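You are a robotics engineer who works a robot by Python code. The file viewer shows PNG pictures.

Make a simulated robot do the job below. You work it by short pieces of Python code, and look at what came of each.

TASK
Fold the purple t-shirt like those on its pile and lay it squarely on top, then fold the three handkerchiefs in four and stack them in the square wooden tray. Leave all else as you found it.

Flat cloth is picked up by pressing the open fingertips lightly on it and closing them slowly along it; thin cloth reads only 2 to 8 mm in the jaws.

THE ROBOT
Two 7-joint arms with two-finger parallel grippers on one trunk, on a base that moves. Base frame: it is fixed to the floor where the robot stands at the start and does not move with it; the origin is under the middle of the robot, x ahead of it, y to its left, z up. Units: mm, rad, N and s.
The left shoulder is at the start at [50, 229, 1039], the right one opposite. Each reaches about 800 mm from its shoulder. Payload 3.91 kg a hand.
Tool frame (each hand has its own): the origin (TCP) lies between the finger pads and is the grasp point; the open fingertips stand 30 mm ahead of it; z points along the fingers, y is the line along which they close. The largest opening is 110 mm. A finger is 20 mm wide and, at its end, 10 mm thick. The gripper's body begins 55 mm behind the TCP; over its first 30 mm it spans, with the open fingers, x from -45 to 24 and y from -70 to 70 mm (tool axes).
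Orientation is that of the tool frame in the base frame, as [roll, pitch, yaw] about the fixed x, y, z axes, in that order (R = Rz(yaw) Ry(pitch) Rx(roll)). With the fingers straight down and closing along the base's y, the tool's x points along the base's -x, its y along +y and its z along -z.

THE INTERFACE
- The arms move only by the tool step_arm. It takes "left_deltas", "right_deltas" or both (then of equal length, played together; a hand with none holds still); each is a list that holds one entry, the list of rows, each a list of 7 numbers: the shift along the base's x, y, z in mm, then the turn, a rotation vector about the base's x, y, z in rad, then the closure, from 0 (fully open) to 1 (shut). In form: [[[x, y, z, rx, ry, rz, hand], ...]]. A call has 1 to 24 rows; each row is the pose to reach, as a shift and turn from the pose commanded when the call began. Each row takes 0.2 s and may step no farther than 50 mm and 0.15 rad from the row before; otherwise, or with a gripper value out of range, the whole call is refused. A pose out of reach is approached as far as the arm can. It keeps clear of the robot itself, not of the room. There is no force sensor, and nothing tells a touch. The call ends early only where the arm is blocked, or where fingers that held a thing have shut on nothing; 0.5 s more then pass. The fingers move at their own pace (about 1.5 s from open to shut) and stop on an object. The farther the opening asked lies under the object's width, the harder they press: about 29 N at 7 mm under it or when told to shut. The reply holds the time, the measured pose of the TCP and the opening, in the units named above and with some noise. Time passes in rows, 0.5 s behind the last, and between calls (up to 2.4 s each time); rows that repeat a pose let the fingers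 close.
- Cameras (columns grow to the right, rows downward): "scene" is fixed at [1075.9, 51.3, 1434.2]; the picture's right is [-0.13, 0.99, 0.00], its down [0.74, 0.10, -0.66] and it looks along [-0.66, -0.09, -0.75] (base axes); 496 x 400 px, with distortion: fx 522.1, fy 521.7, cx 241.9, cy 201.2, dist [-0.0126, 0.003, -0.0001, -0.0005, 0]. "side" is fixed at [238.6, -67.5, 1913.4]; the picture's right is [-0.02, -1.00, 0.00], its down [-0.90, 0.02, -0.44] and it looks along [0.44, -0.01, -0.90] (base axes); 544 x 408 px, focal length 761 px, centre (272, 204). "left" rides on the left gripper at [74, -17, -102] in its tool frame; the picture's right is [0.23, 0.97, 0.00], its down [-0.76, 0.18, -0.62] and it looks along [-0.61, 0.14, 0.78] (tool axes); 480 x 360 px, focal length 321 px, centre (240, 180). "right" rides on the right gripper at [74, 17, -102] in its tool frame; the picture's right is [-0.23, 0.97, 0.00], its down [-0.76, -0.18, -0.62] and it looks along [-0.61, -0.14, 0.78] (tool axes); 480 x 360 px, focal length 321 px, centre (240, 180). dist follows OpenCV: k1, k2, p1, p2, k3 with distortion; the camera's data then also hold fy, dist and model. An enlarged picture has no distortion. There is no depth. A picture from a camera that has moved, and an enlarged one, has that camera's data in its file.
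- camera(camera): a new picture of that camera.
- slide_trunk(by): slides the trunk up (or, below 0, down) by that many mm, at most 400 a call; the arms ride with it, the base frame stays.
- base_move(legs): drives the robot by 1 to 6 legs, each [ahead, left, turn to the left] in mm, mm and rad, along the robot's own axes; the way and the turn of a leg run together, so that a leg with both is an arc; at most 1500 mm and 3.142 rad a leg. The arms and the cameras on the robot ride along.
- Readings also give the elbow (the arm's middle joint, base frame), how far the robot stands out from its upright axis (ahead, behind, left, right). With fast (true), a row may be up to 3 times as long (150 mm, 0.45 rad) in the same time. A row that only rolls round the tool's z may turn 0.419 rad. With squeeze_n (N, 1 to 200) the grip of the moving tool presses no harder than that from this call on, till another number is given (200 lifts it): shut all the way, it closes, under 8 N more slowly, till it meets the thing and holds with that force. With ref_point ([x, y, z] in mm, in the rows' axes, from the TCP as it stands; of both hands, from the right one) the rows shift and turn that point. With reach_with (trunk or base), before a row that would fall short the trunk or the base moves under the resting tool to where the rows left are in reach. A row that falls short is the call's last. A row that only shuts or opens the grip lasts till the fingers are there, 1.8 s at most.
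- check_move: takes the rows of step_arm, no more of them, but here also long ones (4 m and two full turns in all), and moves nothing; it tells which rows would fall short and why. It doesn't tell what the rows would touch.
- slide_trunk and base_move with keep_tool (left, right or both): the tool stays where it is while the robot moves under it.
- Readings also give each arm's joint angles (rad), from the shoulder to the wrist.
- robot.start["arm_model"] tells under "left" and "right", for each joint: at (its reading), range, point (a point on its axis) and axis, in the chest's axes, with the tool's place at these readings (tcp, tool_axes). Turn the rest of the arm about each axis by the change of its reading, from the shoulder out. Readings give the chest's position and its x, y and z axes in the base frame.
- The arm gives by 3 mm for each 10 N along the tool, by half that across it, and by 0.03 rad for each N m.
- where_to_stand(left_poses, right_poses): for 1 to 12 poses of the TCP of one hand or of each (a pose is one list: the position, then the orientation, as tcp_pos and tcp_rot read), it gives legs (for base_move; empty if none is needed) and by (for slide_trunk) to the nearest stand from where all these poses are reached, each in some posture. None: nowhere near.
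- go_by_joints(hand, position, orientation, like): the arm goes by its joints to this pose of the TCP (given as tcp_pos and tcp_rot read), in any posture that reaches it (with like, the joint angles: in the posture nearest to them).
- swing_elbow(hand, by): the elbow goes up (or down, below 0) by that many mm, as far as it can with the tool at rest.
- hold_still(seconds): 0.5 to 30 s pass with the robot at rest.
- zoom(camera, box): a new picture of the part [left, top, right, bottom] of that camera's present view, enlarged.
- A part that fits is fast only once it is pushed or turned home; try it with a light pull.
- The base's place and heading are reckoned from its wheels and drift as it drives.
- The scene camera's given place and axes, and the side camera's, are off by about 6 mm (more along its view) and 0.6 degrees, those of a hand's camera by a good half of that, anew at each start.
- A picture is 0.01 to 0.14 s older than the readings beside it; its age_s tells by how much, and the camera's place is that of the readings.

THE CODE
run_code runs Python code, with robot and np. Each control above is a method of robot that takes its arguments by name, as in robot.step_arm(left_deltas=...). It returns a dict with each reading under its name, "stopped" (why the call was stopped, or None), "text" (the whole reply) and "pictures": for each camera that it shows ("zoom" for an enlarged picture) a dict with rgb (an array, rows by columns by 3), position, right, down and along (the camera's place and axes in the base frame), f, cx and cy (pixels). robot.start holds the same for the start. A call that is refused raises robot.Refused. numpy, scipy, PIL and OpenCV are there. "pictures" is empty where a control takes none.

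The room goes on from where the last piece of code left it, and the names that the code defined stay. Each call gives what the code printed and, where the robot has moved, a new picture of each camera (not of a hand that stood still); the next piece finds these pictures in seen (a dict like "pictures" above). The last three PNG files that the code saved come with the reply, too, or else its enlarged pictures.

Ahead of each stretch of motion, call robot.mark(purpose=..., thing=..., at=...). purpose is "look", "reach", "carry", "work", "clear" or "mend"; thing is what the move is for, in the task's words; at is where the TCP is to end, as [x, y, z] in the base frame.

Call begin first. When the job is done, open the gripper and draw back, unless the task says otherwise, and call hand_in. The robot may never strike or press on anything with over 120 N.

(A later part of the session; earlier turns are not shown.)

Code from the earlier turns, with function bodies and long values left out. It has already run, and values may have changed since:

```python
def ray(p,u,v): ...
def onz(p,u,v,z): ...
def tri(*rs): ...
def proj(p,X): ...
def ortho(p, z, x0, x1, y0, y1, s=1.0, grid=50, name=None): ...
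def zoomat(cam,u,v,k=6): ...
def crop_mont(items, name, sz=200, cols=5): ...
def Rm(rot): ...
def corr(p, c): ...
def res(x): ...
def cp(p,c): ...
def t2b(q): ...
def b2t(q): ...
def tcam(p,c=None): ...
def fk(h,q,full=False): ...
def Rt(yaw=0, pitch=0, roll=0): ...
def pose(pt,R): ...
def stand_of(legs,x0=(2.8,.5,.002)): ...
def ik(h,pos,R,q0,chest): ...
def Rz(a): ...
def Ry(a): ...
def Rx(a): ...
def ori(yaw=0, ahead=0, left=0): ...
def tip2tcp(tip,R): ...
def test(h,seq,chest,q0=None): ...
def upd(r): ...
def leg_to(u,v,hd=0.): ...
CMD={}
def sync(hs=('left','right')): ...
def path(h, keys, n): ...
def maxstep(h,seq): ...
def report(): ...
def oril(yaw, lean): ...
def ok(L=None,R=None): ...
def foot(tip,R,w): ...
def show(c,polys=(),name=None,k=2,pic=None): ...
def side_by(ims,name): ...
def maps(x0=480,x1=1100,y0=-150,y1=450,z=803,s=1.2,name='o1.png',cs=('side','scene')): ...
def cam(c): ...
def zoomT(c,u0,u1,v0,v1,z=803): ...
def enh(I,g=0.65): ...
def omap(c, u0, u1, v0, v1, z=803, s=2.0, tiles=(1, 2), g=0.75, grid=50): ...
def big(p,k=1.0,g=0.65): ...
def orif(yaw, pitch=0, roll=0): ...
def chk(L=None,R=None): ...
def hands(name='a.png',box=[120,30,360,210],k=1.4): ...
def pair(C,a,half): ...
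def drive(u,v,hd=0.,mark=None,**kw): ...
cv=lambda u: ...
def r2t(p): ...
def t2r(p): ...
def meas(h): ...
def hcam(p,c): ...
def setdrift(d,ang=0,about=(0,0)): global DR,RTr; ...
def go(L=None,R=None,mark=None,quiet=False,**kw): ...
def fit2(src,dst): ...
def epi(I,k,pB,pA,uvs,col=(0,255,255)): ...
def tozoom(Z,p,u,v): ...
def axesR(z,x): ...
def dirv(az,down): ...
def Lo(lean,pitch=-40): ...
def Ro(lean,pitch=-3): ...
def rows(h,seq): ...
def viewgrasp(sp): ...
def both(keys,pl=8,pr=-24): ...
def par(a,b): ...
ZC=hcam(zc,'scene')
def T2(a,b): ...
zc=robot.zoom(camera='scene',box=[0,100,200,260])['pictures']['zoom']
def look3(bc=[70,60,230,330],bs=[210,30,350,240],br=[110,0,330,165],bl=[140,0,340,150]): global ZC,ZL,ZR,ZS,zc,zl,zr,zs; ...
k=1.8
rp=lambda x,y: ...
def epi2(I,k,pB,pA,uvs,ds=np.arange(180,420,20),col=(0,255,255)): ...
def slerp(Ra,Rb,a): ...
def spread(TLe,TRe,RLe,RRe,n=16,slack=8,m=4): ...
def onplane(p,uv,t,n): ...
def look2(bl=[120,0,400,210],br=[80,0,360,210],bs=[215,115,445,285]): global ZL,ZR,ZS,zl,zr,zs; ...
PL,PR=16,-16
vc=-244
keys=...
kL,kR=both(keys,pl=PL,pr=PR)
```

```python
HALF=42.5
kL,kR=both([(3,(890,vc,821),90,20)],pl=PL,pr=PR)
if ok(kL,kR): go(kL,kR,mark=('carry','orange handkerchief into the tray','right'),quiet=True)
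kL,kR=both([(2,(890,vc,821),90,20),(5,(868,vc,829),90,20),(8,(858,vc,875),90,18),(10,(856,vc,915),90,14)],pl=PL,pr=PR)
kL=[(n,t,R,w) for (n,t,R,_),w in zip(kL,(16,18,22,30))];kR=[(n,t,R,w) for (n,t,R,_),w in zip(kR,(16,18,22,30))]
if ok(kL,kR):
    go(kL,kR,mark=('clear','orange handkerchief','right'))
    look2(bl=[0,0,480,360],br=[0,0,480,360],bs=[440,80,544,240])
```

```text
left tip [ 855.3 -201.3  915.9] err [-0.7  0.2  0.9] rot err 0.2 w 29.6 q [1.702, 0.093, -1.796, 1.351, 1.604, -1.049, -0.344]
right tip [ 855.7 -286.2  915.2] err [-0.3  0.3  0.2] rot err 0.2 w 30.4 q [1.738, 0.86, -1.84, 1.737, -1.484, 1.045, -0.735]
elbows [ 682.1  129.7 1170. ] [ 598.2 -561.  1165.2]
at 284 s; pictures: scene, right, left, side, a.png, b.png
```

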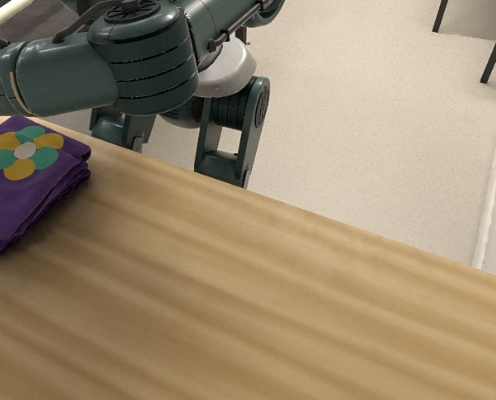

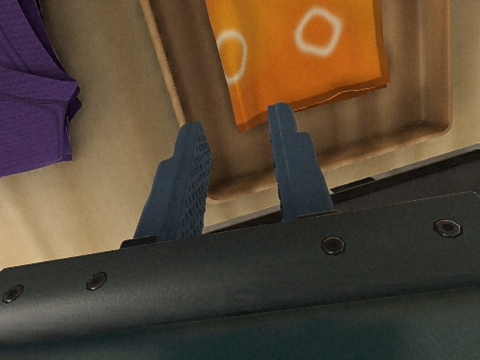

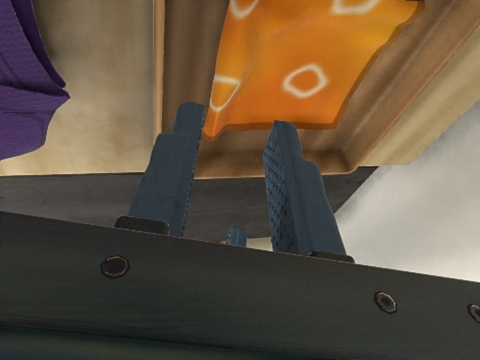

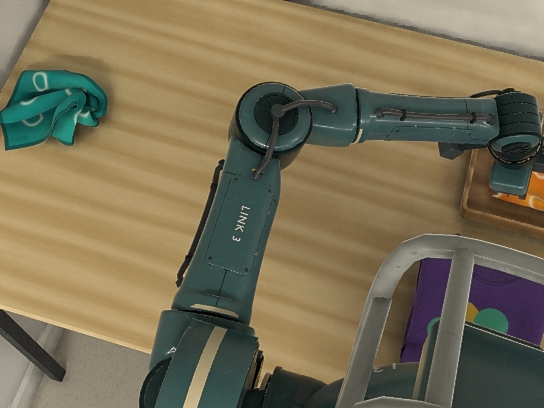

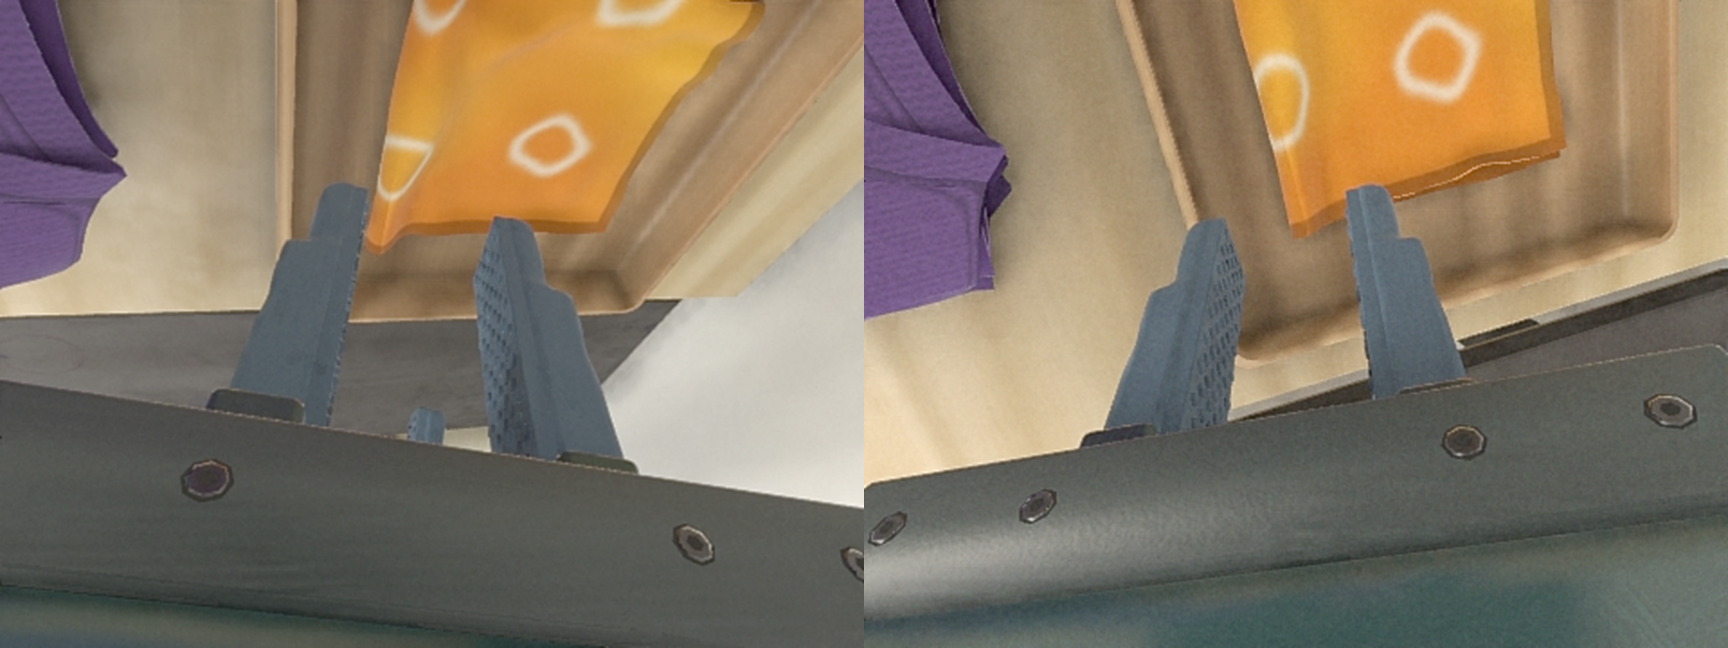

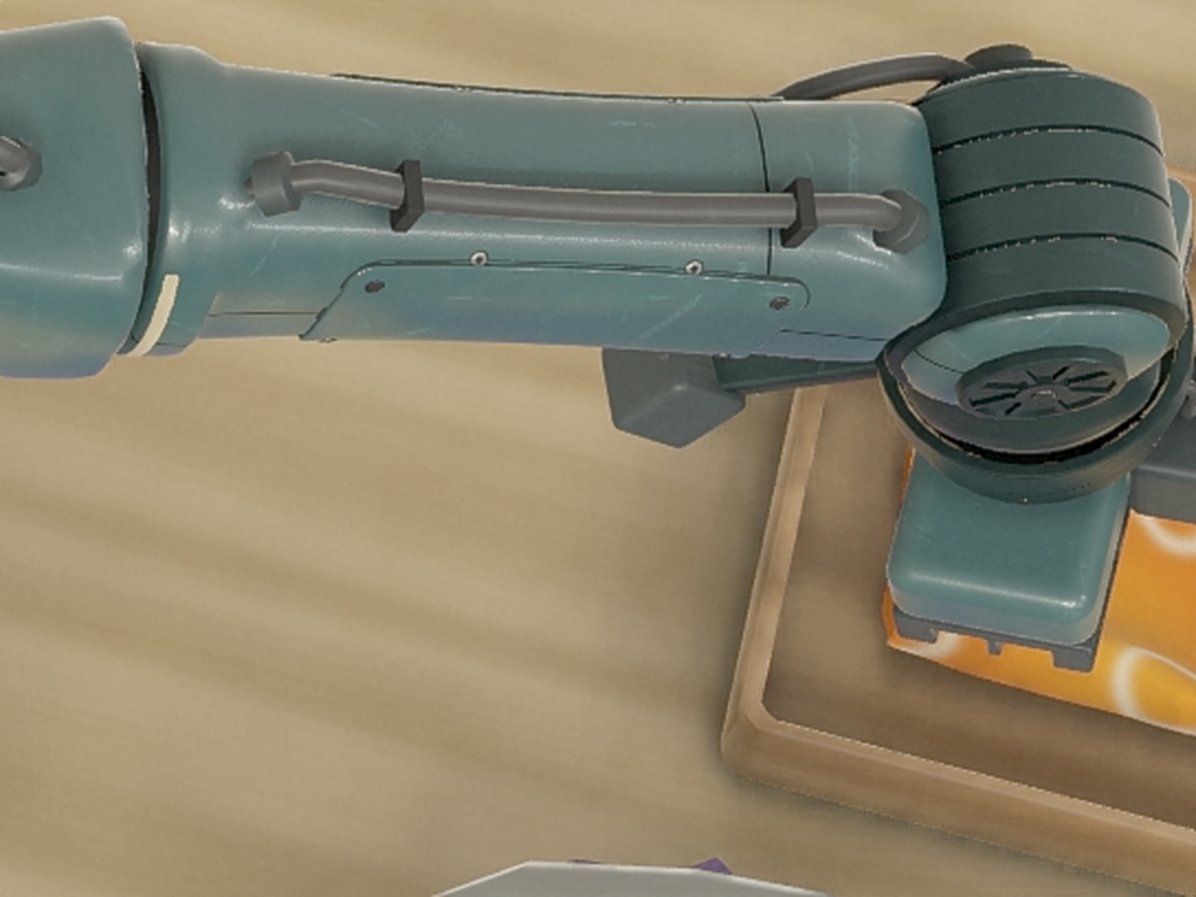

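```python
P0=robot.start['pictures'];print(P0.keys())
side_by([big(P0['scene'],1.8),big(P0['side'],1.8)],'a.png');side_by([big(P0['left'],1.8),big(P0['right'],1.8)],'b.png')
z1=robot.zoom(camera='side',box=[0,50,130,165])['pictures']['zoom'];big(z1,2.4).save('c.png')
```

```text
dict_keys(['scene', 'right', 'left', 'side'])
at 284 s; pictures: a.png, b.png, c.png
```

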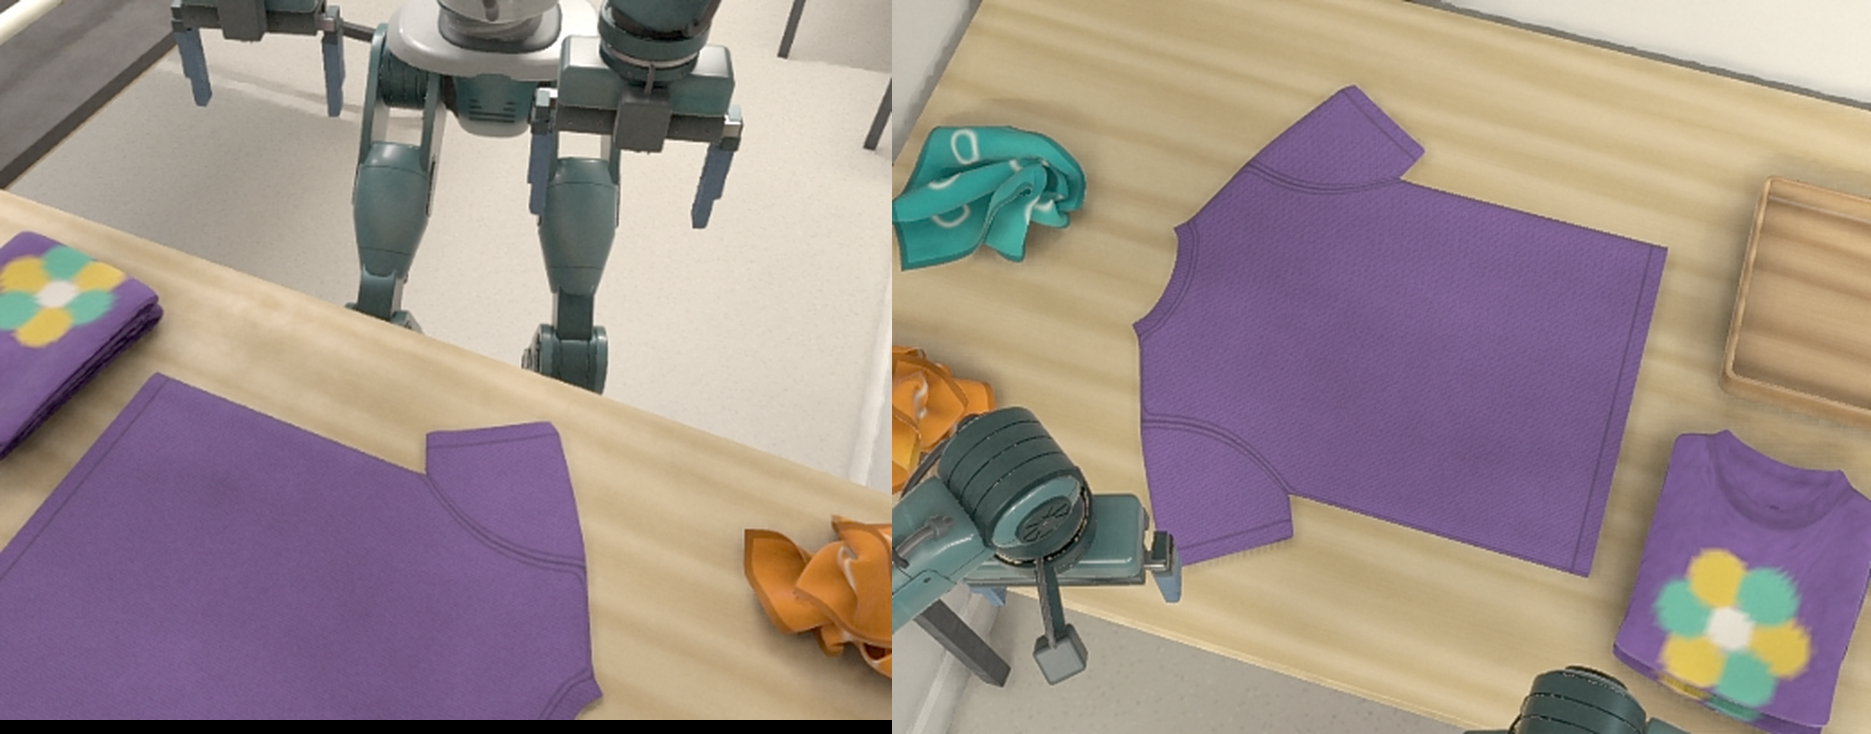

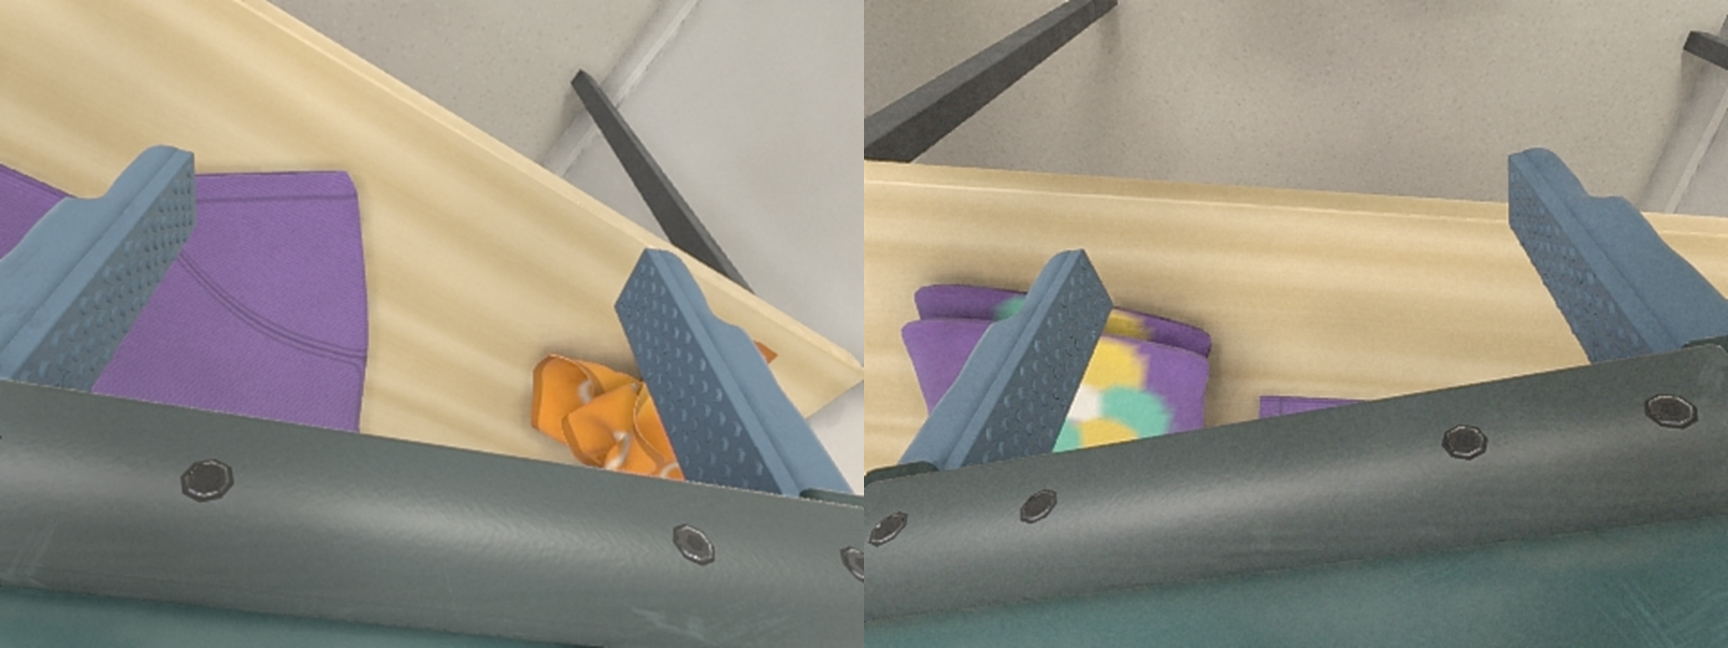

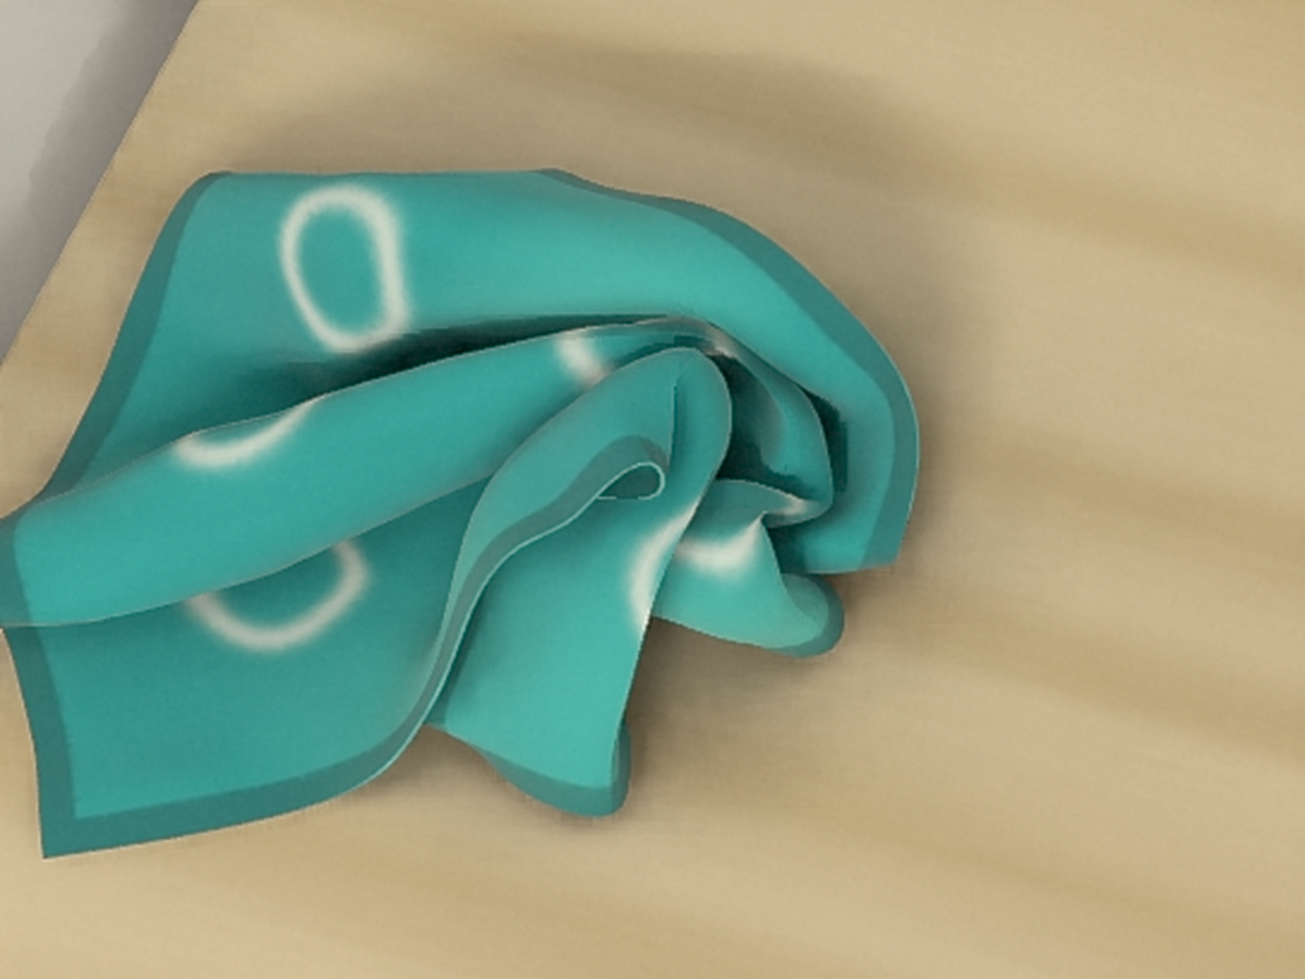

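```python
Z1=hcam(z1,'side');K=onz(Z1,45/2.4,856/2.4,801);e1=onz(Z1,12/2.4,640/2.4,801)-K;e2=onz(Z1,330/2.4,800/2.4,801)-K
print(K,np.degrees(np.arctan2(e1[1],e1[0])),np.degrees(np.arctan2(e2[1],e2[0])))
RK=orif(52,20)
kL=[(3,(850,-150,965),None,None),(12,(780,200,985),orif(-15,15),32),(21,(715,520,905),RK,36)]
kR=[(4,(835,-280,960),None,None),(18,(765,-70,1030),axesR(dirv(62,12),[0,0,1]),24)]
kL[0]=(3,(850,-150,965),Ry(-12)@orif(-72,16),None)
if ok(kL,kR): go(kL,kR,mark=('reach','teal handkerchief corner','left'))
```

```text
[727.  601.1 801. ] 32.34109697796411 -60.20596966637954
left tip [714.7 520.3 905.8] err [-0.3  0.3  0.8] rot err 0.2 w 35.6 q [1.876, 1.637, -1.908, 1.602, 1.278, -1.314, 0.904]
right tip [ 765.5  -70.6 1030.8] err [ 0.5 -0.6  0.8] rot err 0.3 w 24.2 q [1.19, 0.819, -1.356, 2.248, -2.602, 0.452, 0.81]
elbows [ 369.6  426.6 1122.9] [ 594.9 -551.2 1050.1]
at 290 s; pictures: scene, right, left, side
```

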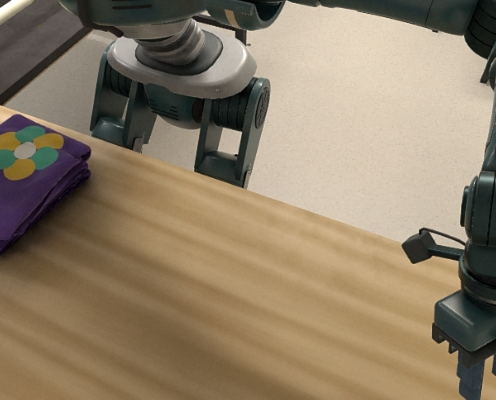

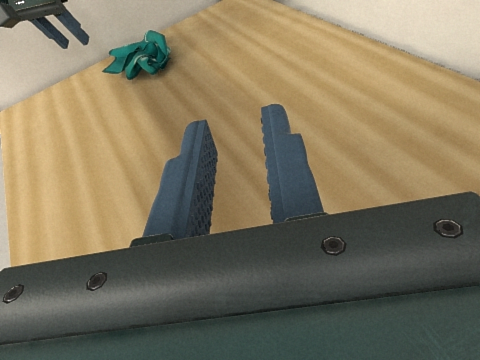

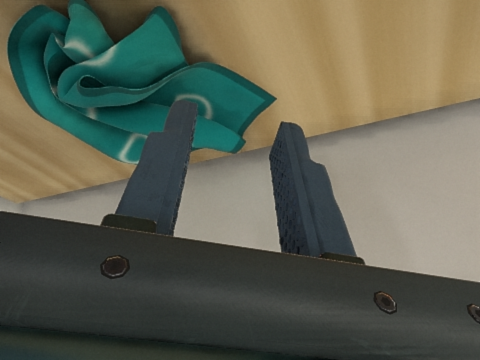

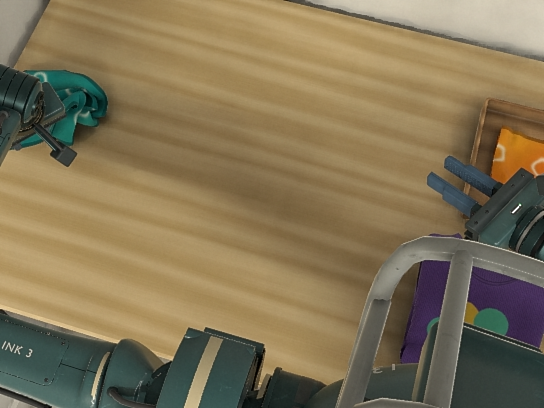

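```python
zl=robot.zoom(camera='left',box=[0,0,300,225])['pictures']['zoom'];zr=robot.zoom(camera='right',box=[90,15,190,90])['pictures']['zoom'];ZL=hcam(zl,'left');ZR=hcam(zr,'right')
side_by([big(zl,1.9),big(zr,1.9)],'a.png')
SL=hcam(seen['left'],'left');SR=hcam(seen['right'],'right')
print(tri(ray(SL,277,98.5),ray(Z1,45/2.4,856/2.4)),onz(SL,277,98.5,801),tri(ray(SL,277,98.5),ray(SR,103,71)))
```

```text
(array([725.5, 599.3, 804.3]), [0.1, 0.1]) [726.5 602.2 801. ] (array([728.4, 610.4, 790.6]), [1.7, 1.7])
at 290 s; pictures: a.png
```

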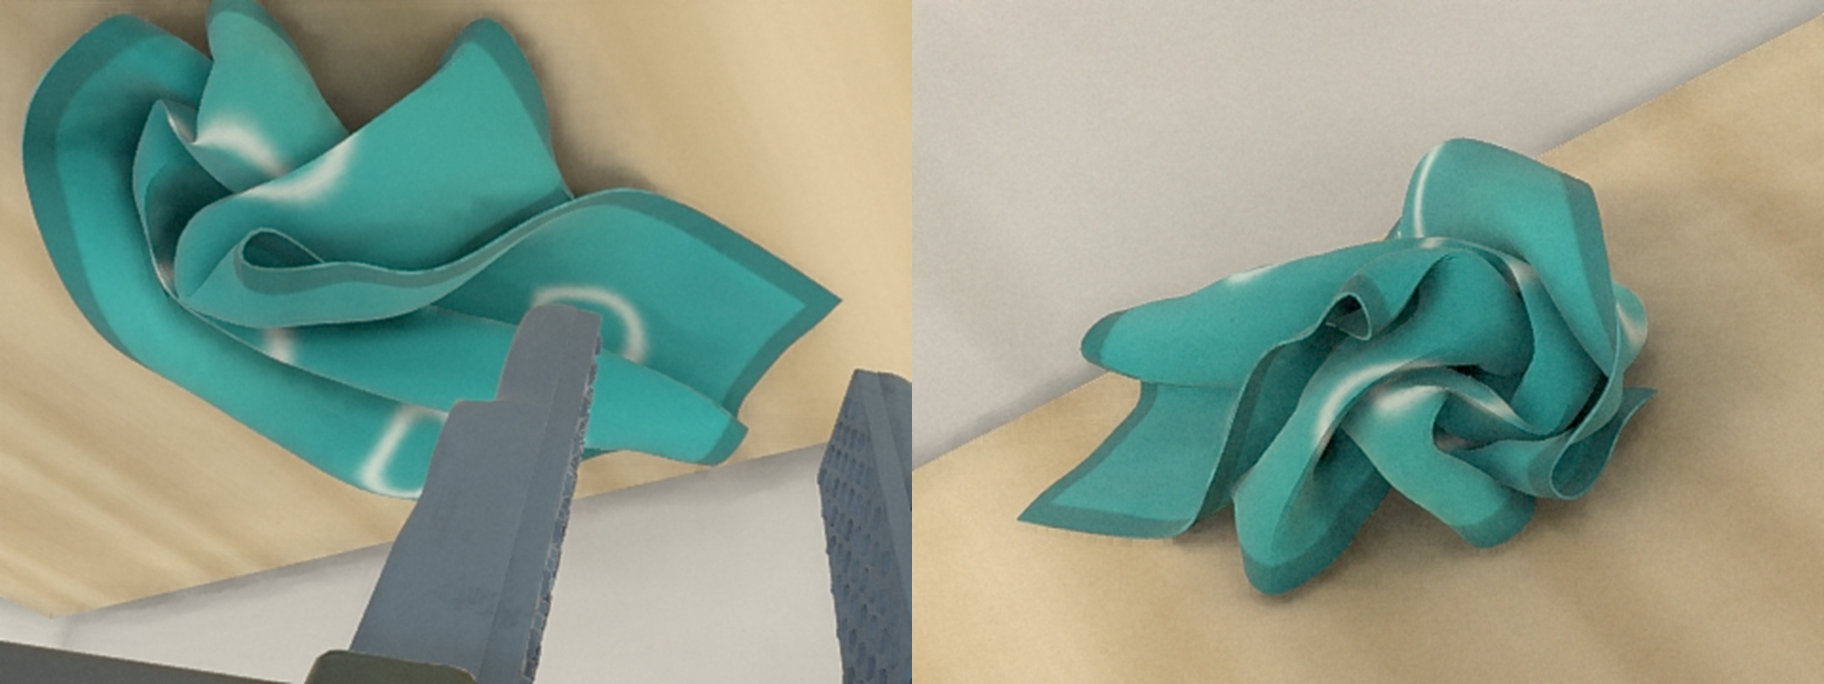

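```python
K=np.array([726.3,601,801]);dg=dirv(-14,0);RK=orif(76,12);c=K+10*dg
kL=[(4,(c[0]-3,c[1]-12,835),RK,36),(7,(c[0],c[1],801),None,None)]
if ok(kL): go(kL,mark=('reach','teal handkerchief corner','left'))
big(robot.zoom(camera='left',box=[110,20,370,215])['pictures']['zoom'],2).save('a.png')
```

```text
left tip [735.9 598.6 803.3] err [-0.1 -0.   2.3] rot err 0.1 w 35.6 q [1.525, 1.26, -1.991, 0.85, 1.702, -1.086, 0.927]
right tip [ 765.3  -70.9 1030.9] err [ 0.3 -0.9  0.9] rot err 0.3 w 24.2 q [1.19, 0.819, -1.356, 2.248, -2.602, 0.452, 0.808]
elbows [ 481.6  407.3 1116. ] [ 594.9 -551.2 1050.1]
at 292 s; pictures: scene, left, side, a.png
```

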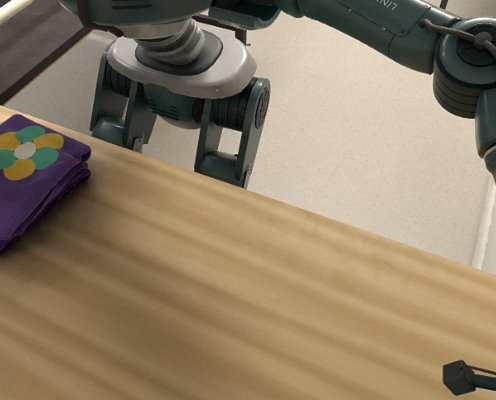

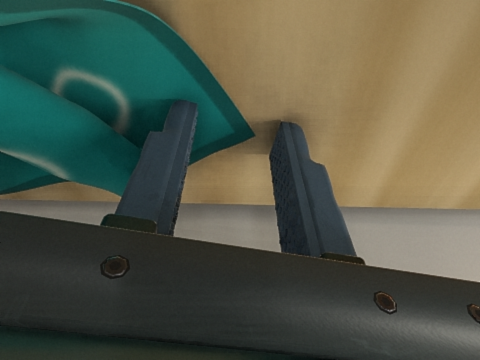

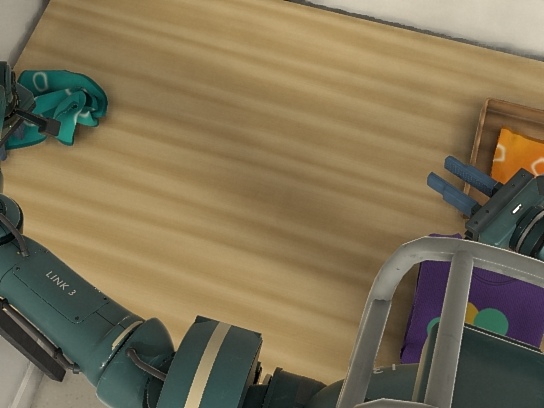

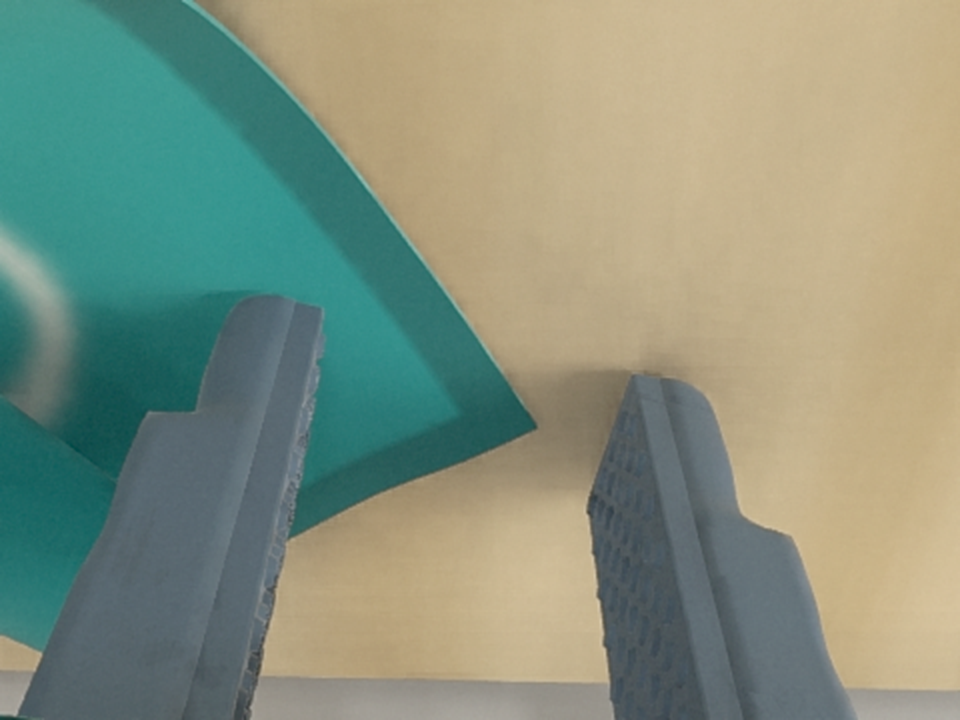

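```python
kL=[(5,None,None,6),(7,(c[0],c[1],803),None,0),(8,None,None,0)]
if ok(kL): go(kL,mark=('work','teal handkerchief: pinch the corner','left'))
big(robot.zoom(camera='left',box=[150,50,330,185])['pictures']['zoom'],2).save('a.png')
```

```text
left tip [735.4 597.9 804.2] err [-0.6 -0.7  1.2] rot err 0.2 w 2.1 q [1.529, 1.264, -1.988, 0.86, 1.691, -1.091, 0.932]
right tip [ 765.4  -70.7 1030.8] err [ 0.4 -0.7  0.8] rot err 0.3 w 24.2 q [1.192, 0.819, -1.356, 2.248, -2.601, 0.452, 0.808]
elbows [ 480.3  408.  1117. ] [ 594.9 -551.2 1050.1]
at 294 s; pictures: scene, left, side, a.png
```

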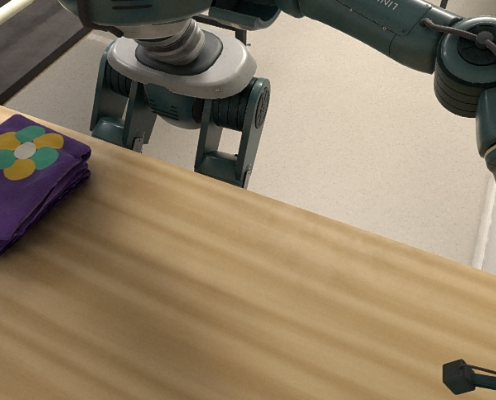

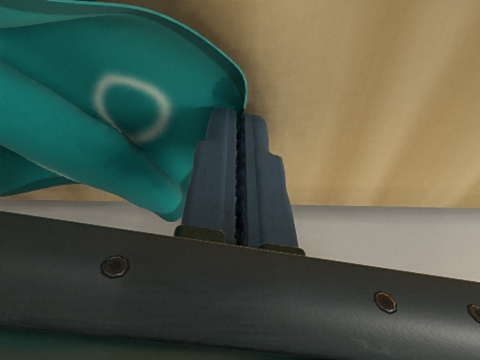

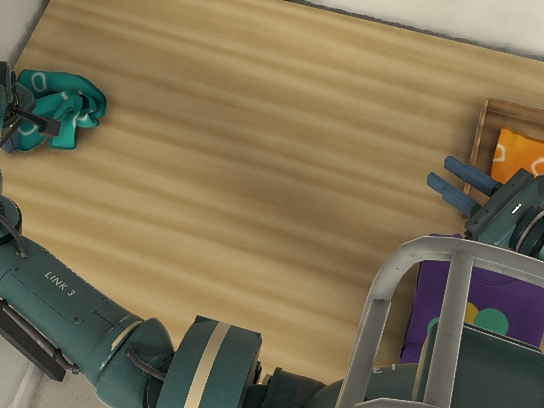

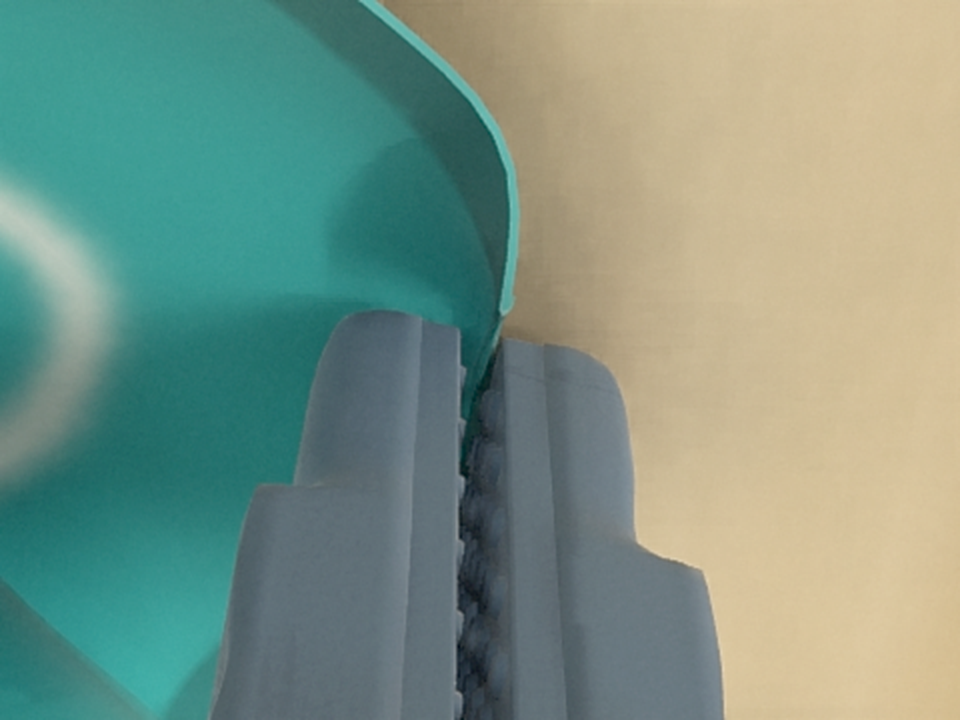

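```python
kL=[(5,(750,570,930),orif(76,16),None),(10,(765,480,1130),orif(76,22),None),(14,(765,340,1210),None,None),(20,(760,200,1220),orif(80,25),None)]
if ok(kL): go(kL,mark=('carry','teal handkerchief','left'))
```

```text
left tip [ 759.9  200.1 1220.9] err [-0.1  0.1  0.9] rot err 0.2 w 2.1 q [2.583, 0.642, -2.094, 1.517, 1.92, -1.99, 1.993]
right tip [ 765.6  -70.4 1030.6] err [ 0.6 -0.4  0.6] rot err 0.3 w 24.2 q [1.19, 0.819, -1.356, 2.246, -2.602, 0.452, 0.81]
elbows [ 516.6  290.4 1344. ] [ 594.9 -551.2 1050.1]
at 299 s; pictures: scene, left, side
```

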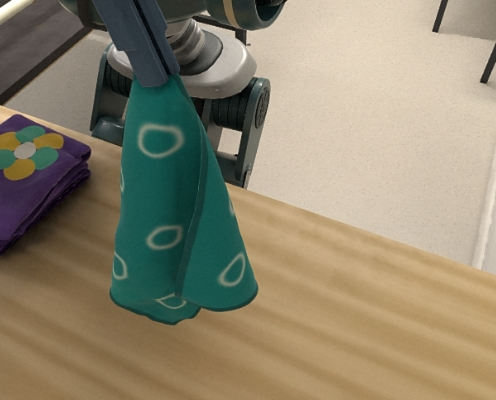

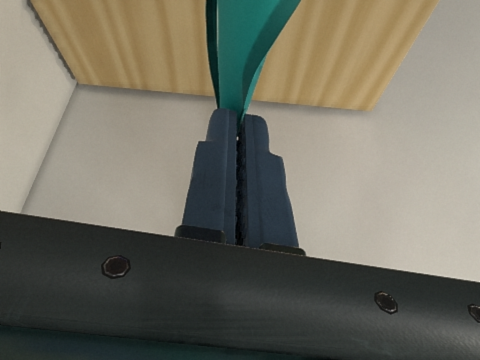

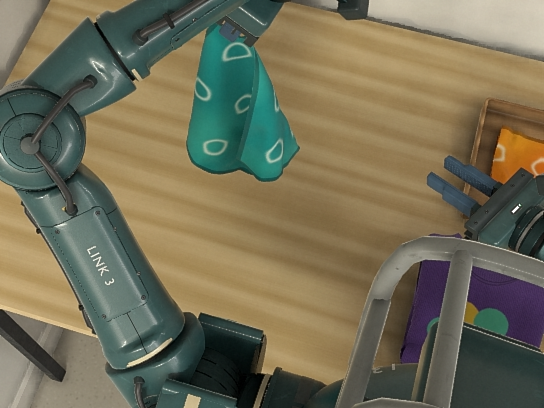

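```python
look3(bc=[80,60,290,340],bs=[160,10,330,200],br=[0,0,240,180],bl=[120,0,360,180])
```

```text
at 302 s; pictures: a.png, b.png
```

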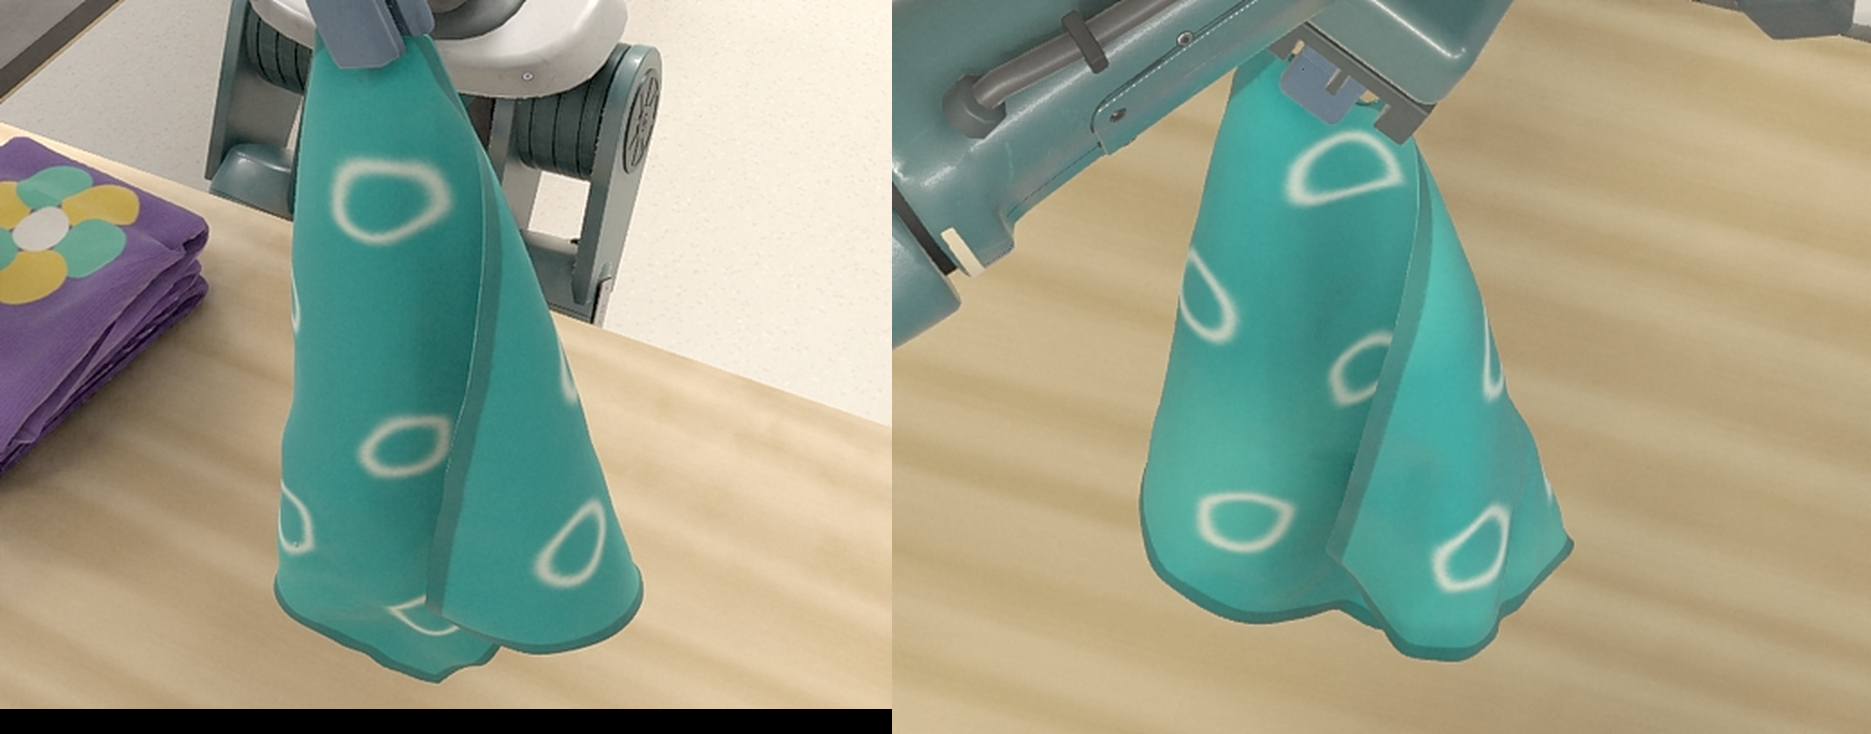

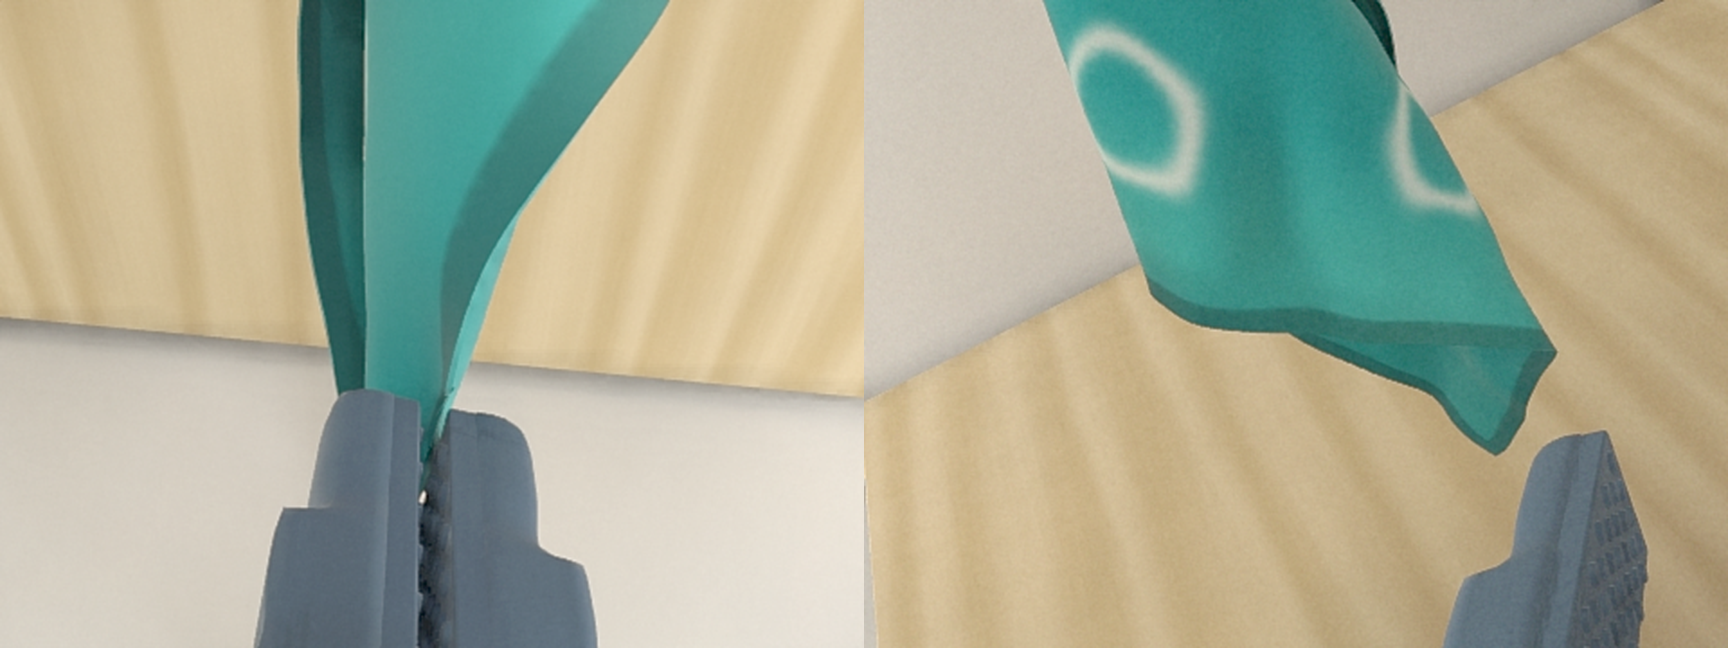

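```python
look3(bc=[80,60,290,340],bs=[160,10,330,200],br=[0,0,240,180],bl=[120,0,360,180])
TL=np.array(CMD['left'][0])
for nm,uv in(('C',(428,612)),('hem',(530,654)),('lobe',(642,590)),('edge',(440,480))):
    o,d=ray(ZC,uv[0]/k,uv[1]/k);print(nm,[((o+d*(z-o[2])/d[2]).round().tolist(),round(np.linalg.norm(o+d*(z-o[2])/d[2]-TL))) for z in(940,960,980,1000,1020)])
side_by([big(zc,1.8),epi2(big(zr,1.8),1.8,ZR,ZC,[(428/k,612/k),(440/k,480/k)],ds=np.arange(440,620,20))],'b.png')
```

```text
C [([777.0, 195.0, 940.0], 281), ([786.0, 203.0, 960.0], 261), ([796.0, 210.0, 980.0], 243), ([805.0, 217.0, 1000.0], 225), ([815.0, 225.0, 1020.0], 209)]
hem [([777.0, 243.0, 940.0], 284), ([786.0, 249.0, 960.0], 266), ([796.0, 254.0, 980.0], 249), ([805.0, 260.0, 1000.0], 232), ([814.0, 265.0, 1020.0], 217)]
lobe [([729.0, 274.0, 940.0], 291), ([740.0, 278.0, 960.0], 272), ([752.0, 282.0, 980.0], 254), ([763.0, 286.0, 1000.0], 236), ([775.0, 290.0, 1020.0], 220)]
edge [([714.0, 167.0, 940.0], 286), ([726.0, 175.0, 960.0], 263), ([738.0, 184.0, 980.0], 242), ([750.0, 192.0, 1000.0], 220), ([762.0, 201.0, 1020.0], 200)]
at 303 s; pictures: a.png, b.png
```

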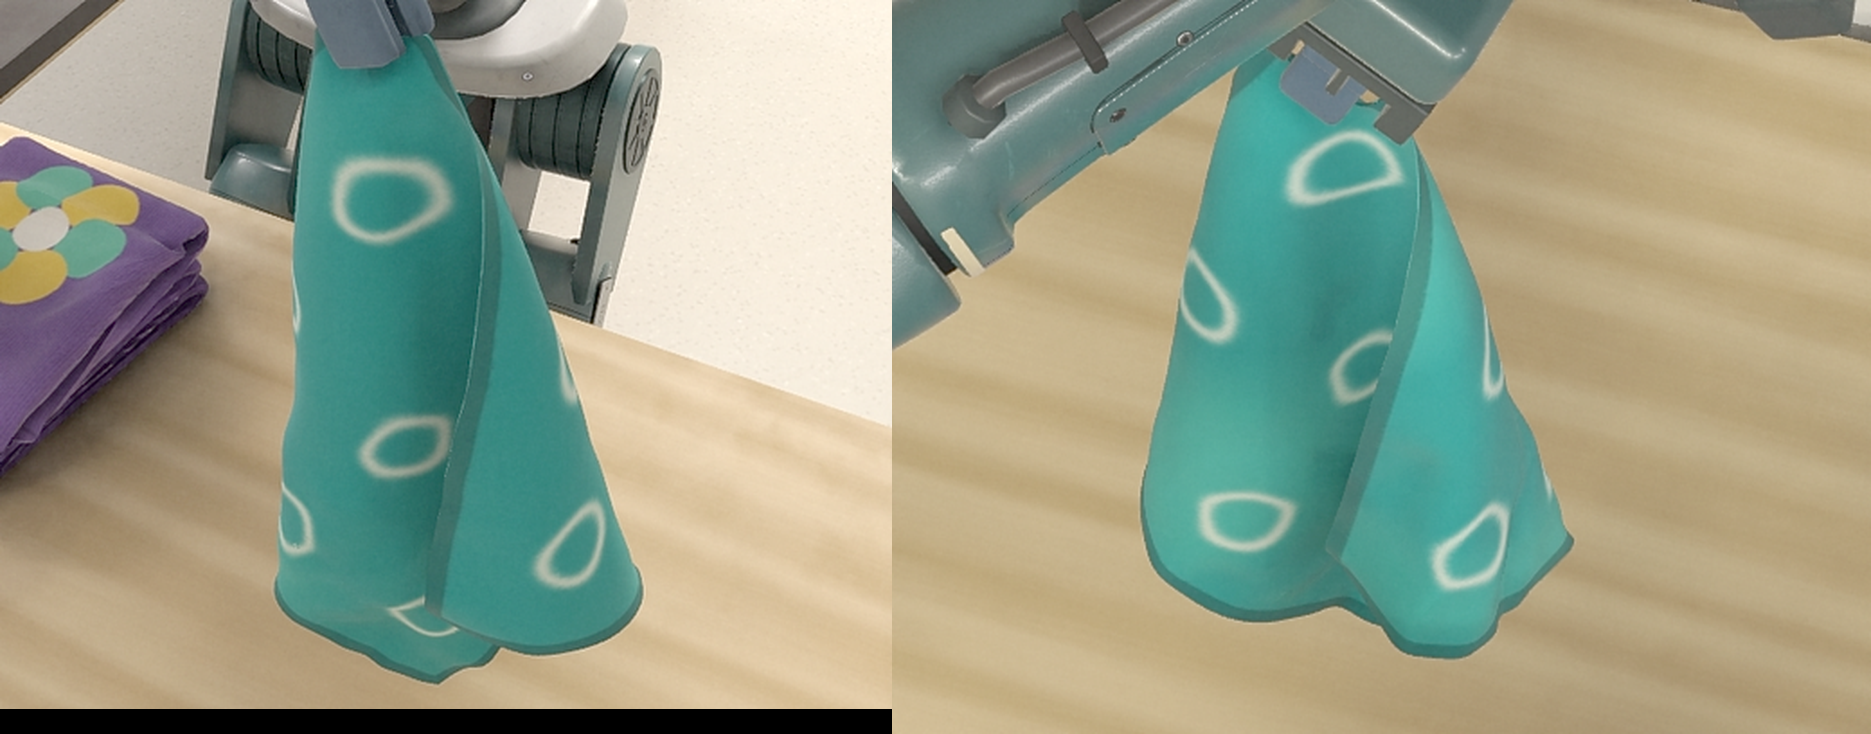

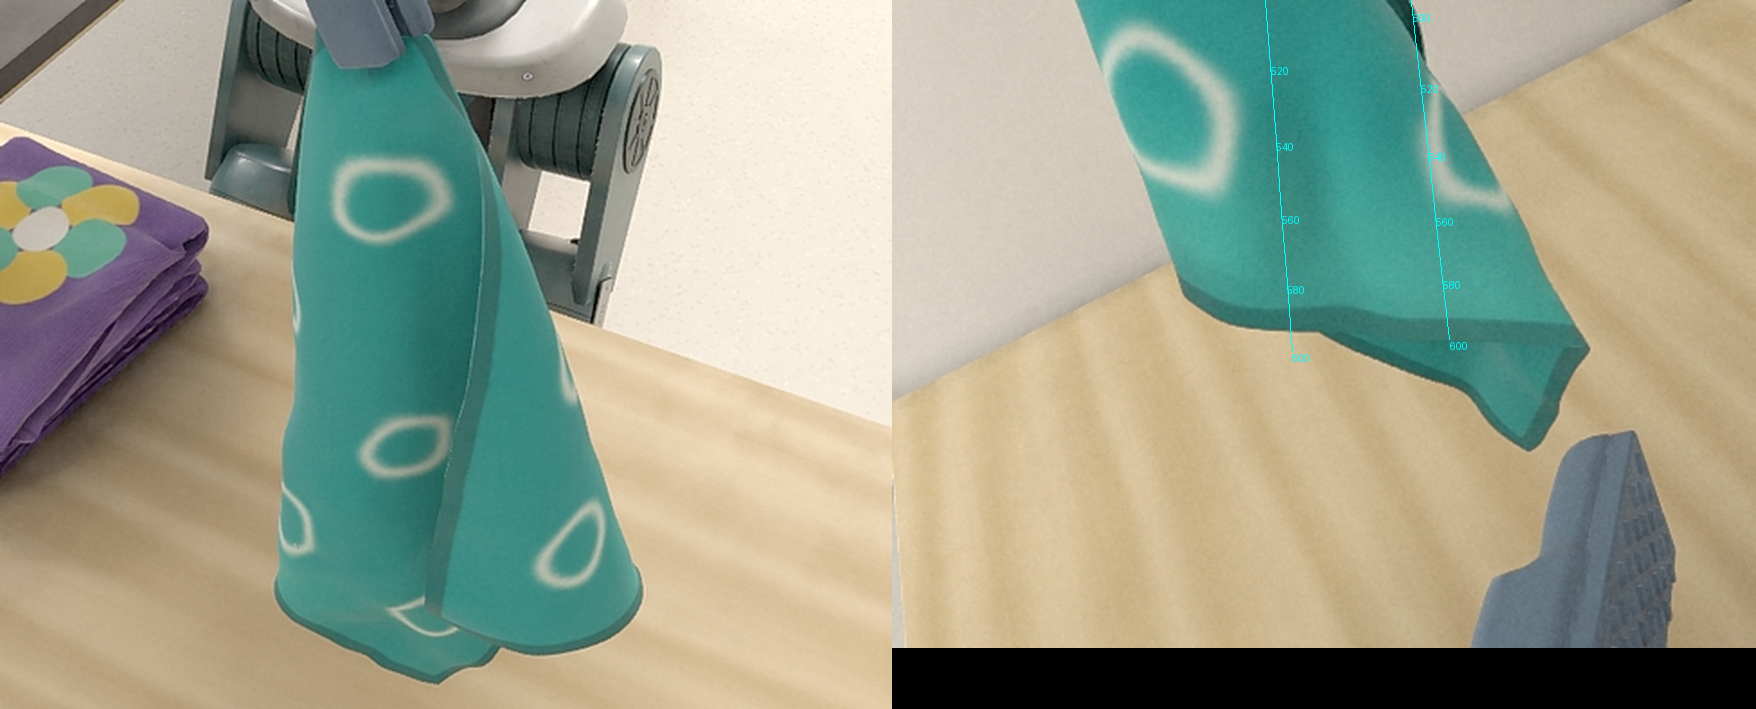

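```python
C0=np.array([799,212,986.]);Q=Rz(-35);C1=TL+Q@(C0-TL)
RB=axesR(dirv(84,10),[0,0,1]);tipB=C1-RB@np.array([-12,0,-18.])
kL=[(7,TL,orif(45,25),None)];kR=[(10,tipB-85*RB[:,2],RB,22)]
print(C1,tipB)
if ok(kL,kR+[(14,tipB,None,None)]): go(kL,kR,mark=('reach','teal handkerchief: second corner','right'))
```

```text
[798.8 187.5 986. ] [800.9 207.2 994.7]
left tip [ 759.8  200.1 1221.1] err [-0.2  0.1  1.1] rot err 0.1 w 2.1 q [2.613, 0.817, -1.988, 1.695, 1.84, -1.861, 1.477]
right tip [ 792.2  124.4 1010.2] err [0.  0.5 0.7] rot err 0.2 w 21.3 q [1.628, 0.155, -1.897, 1.52, -2.171, -0.171, 0.649]
elbows [ 491.   331.6 1320.1] [ 690.1 -366.5 1140. ]
at 306 s; pictures: scene, right, left, side
```

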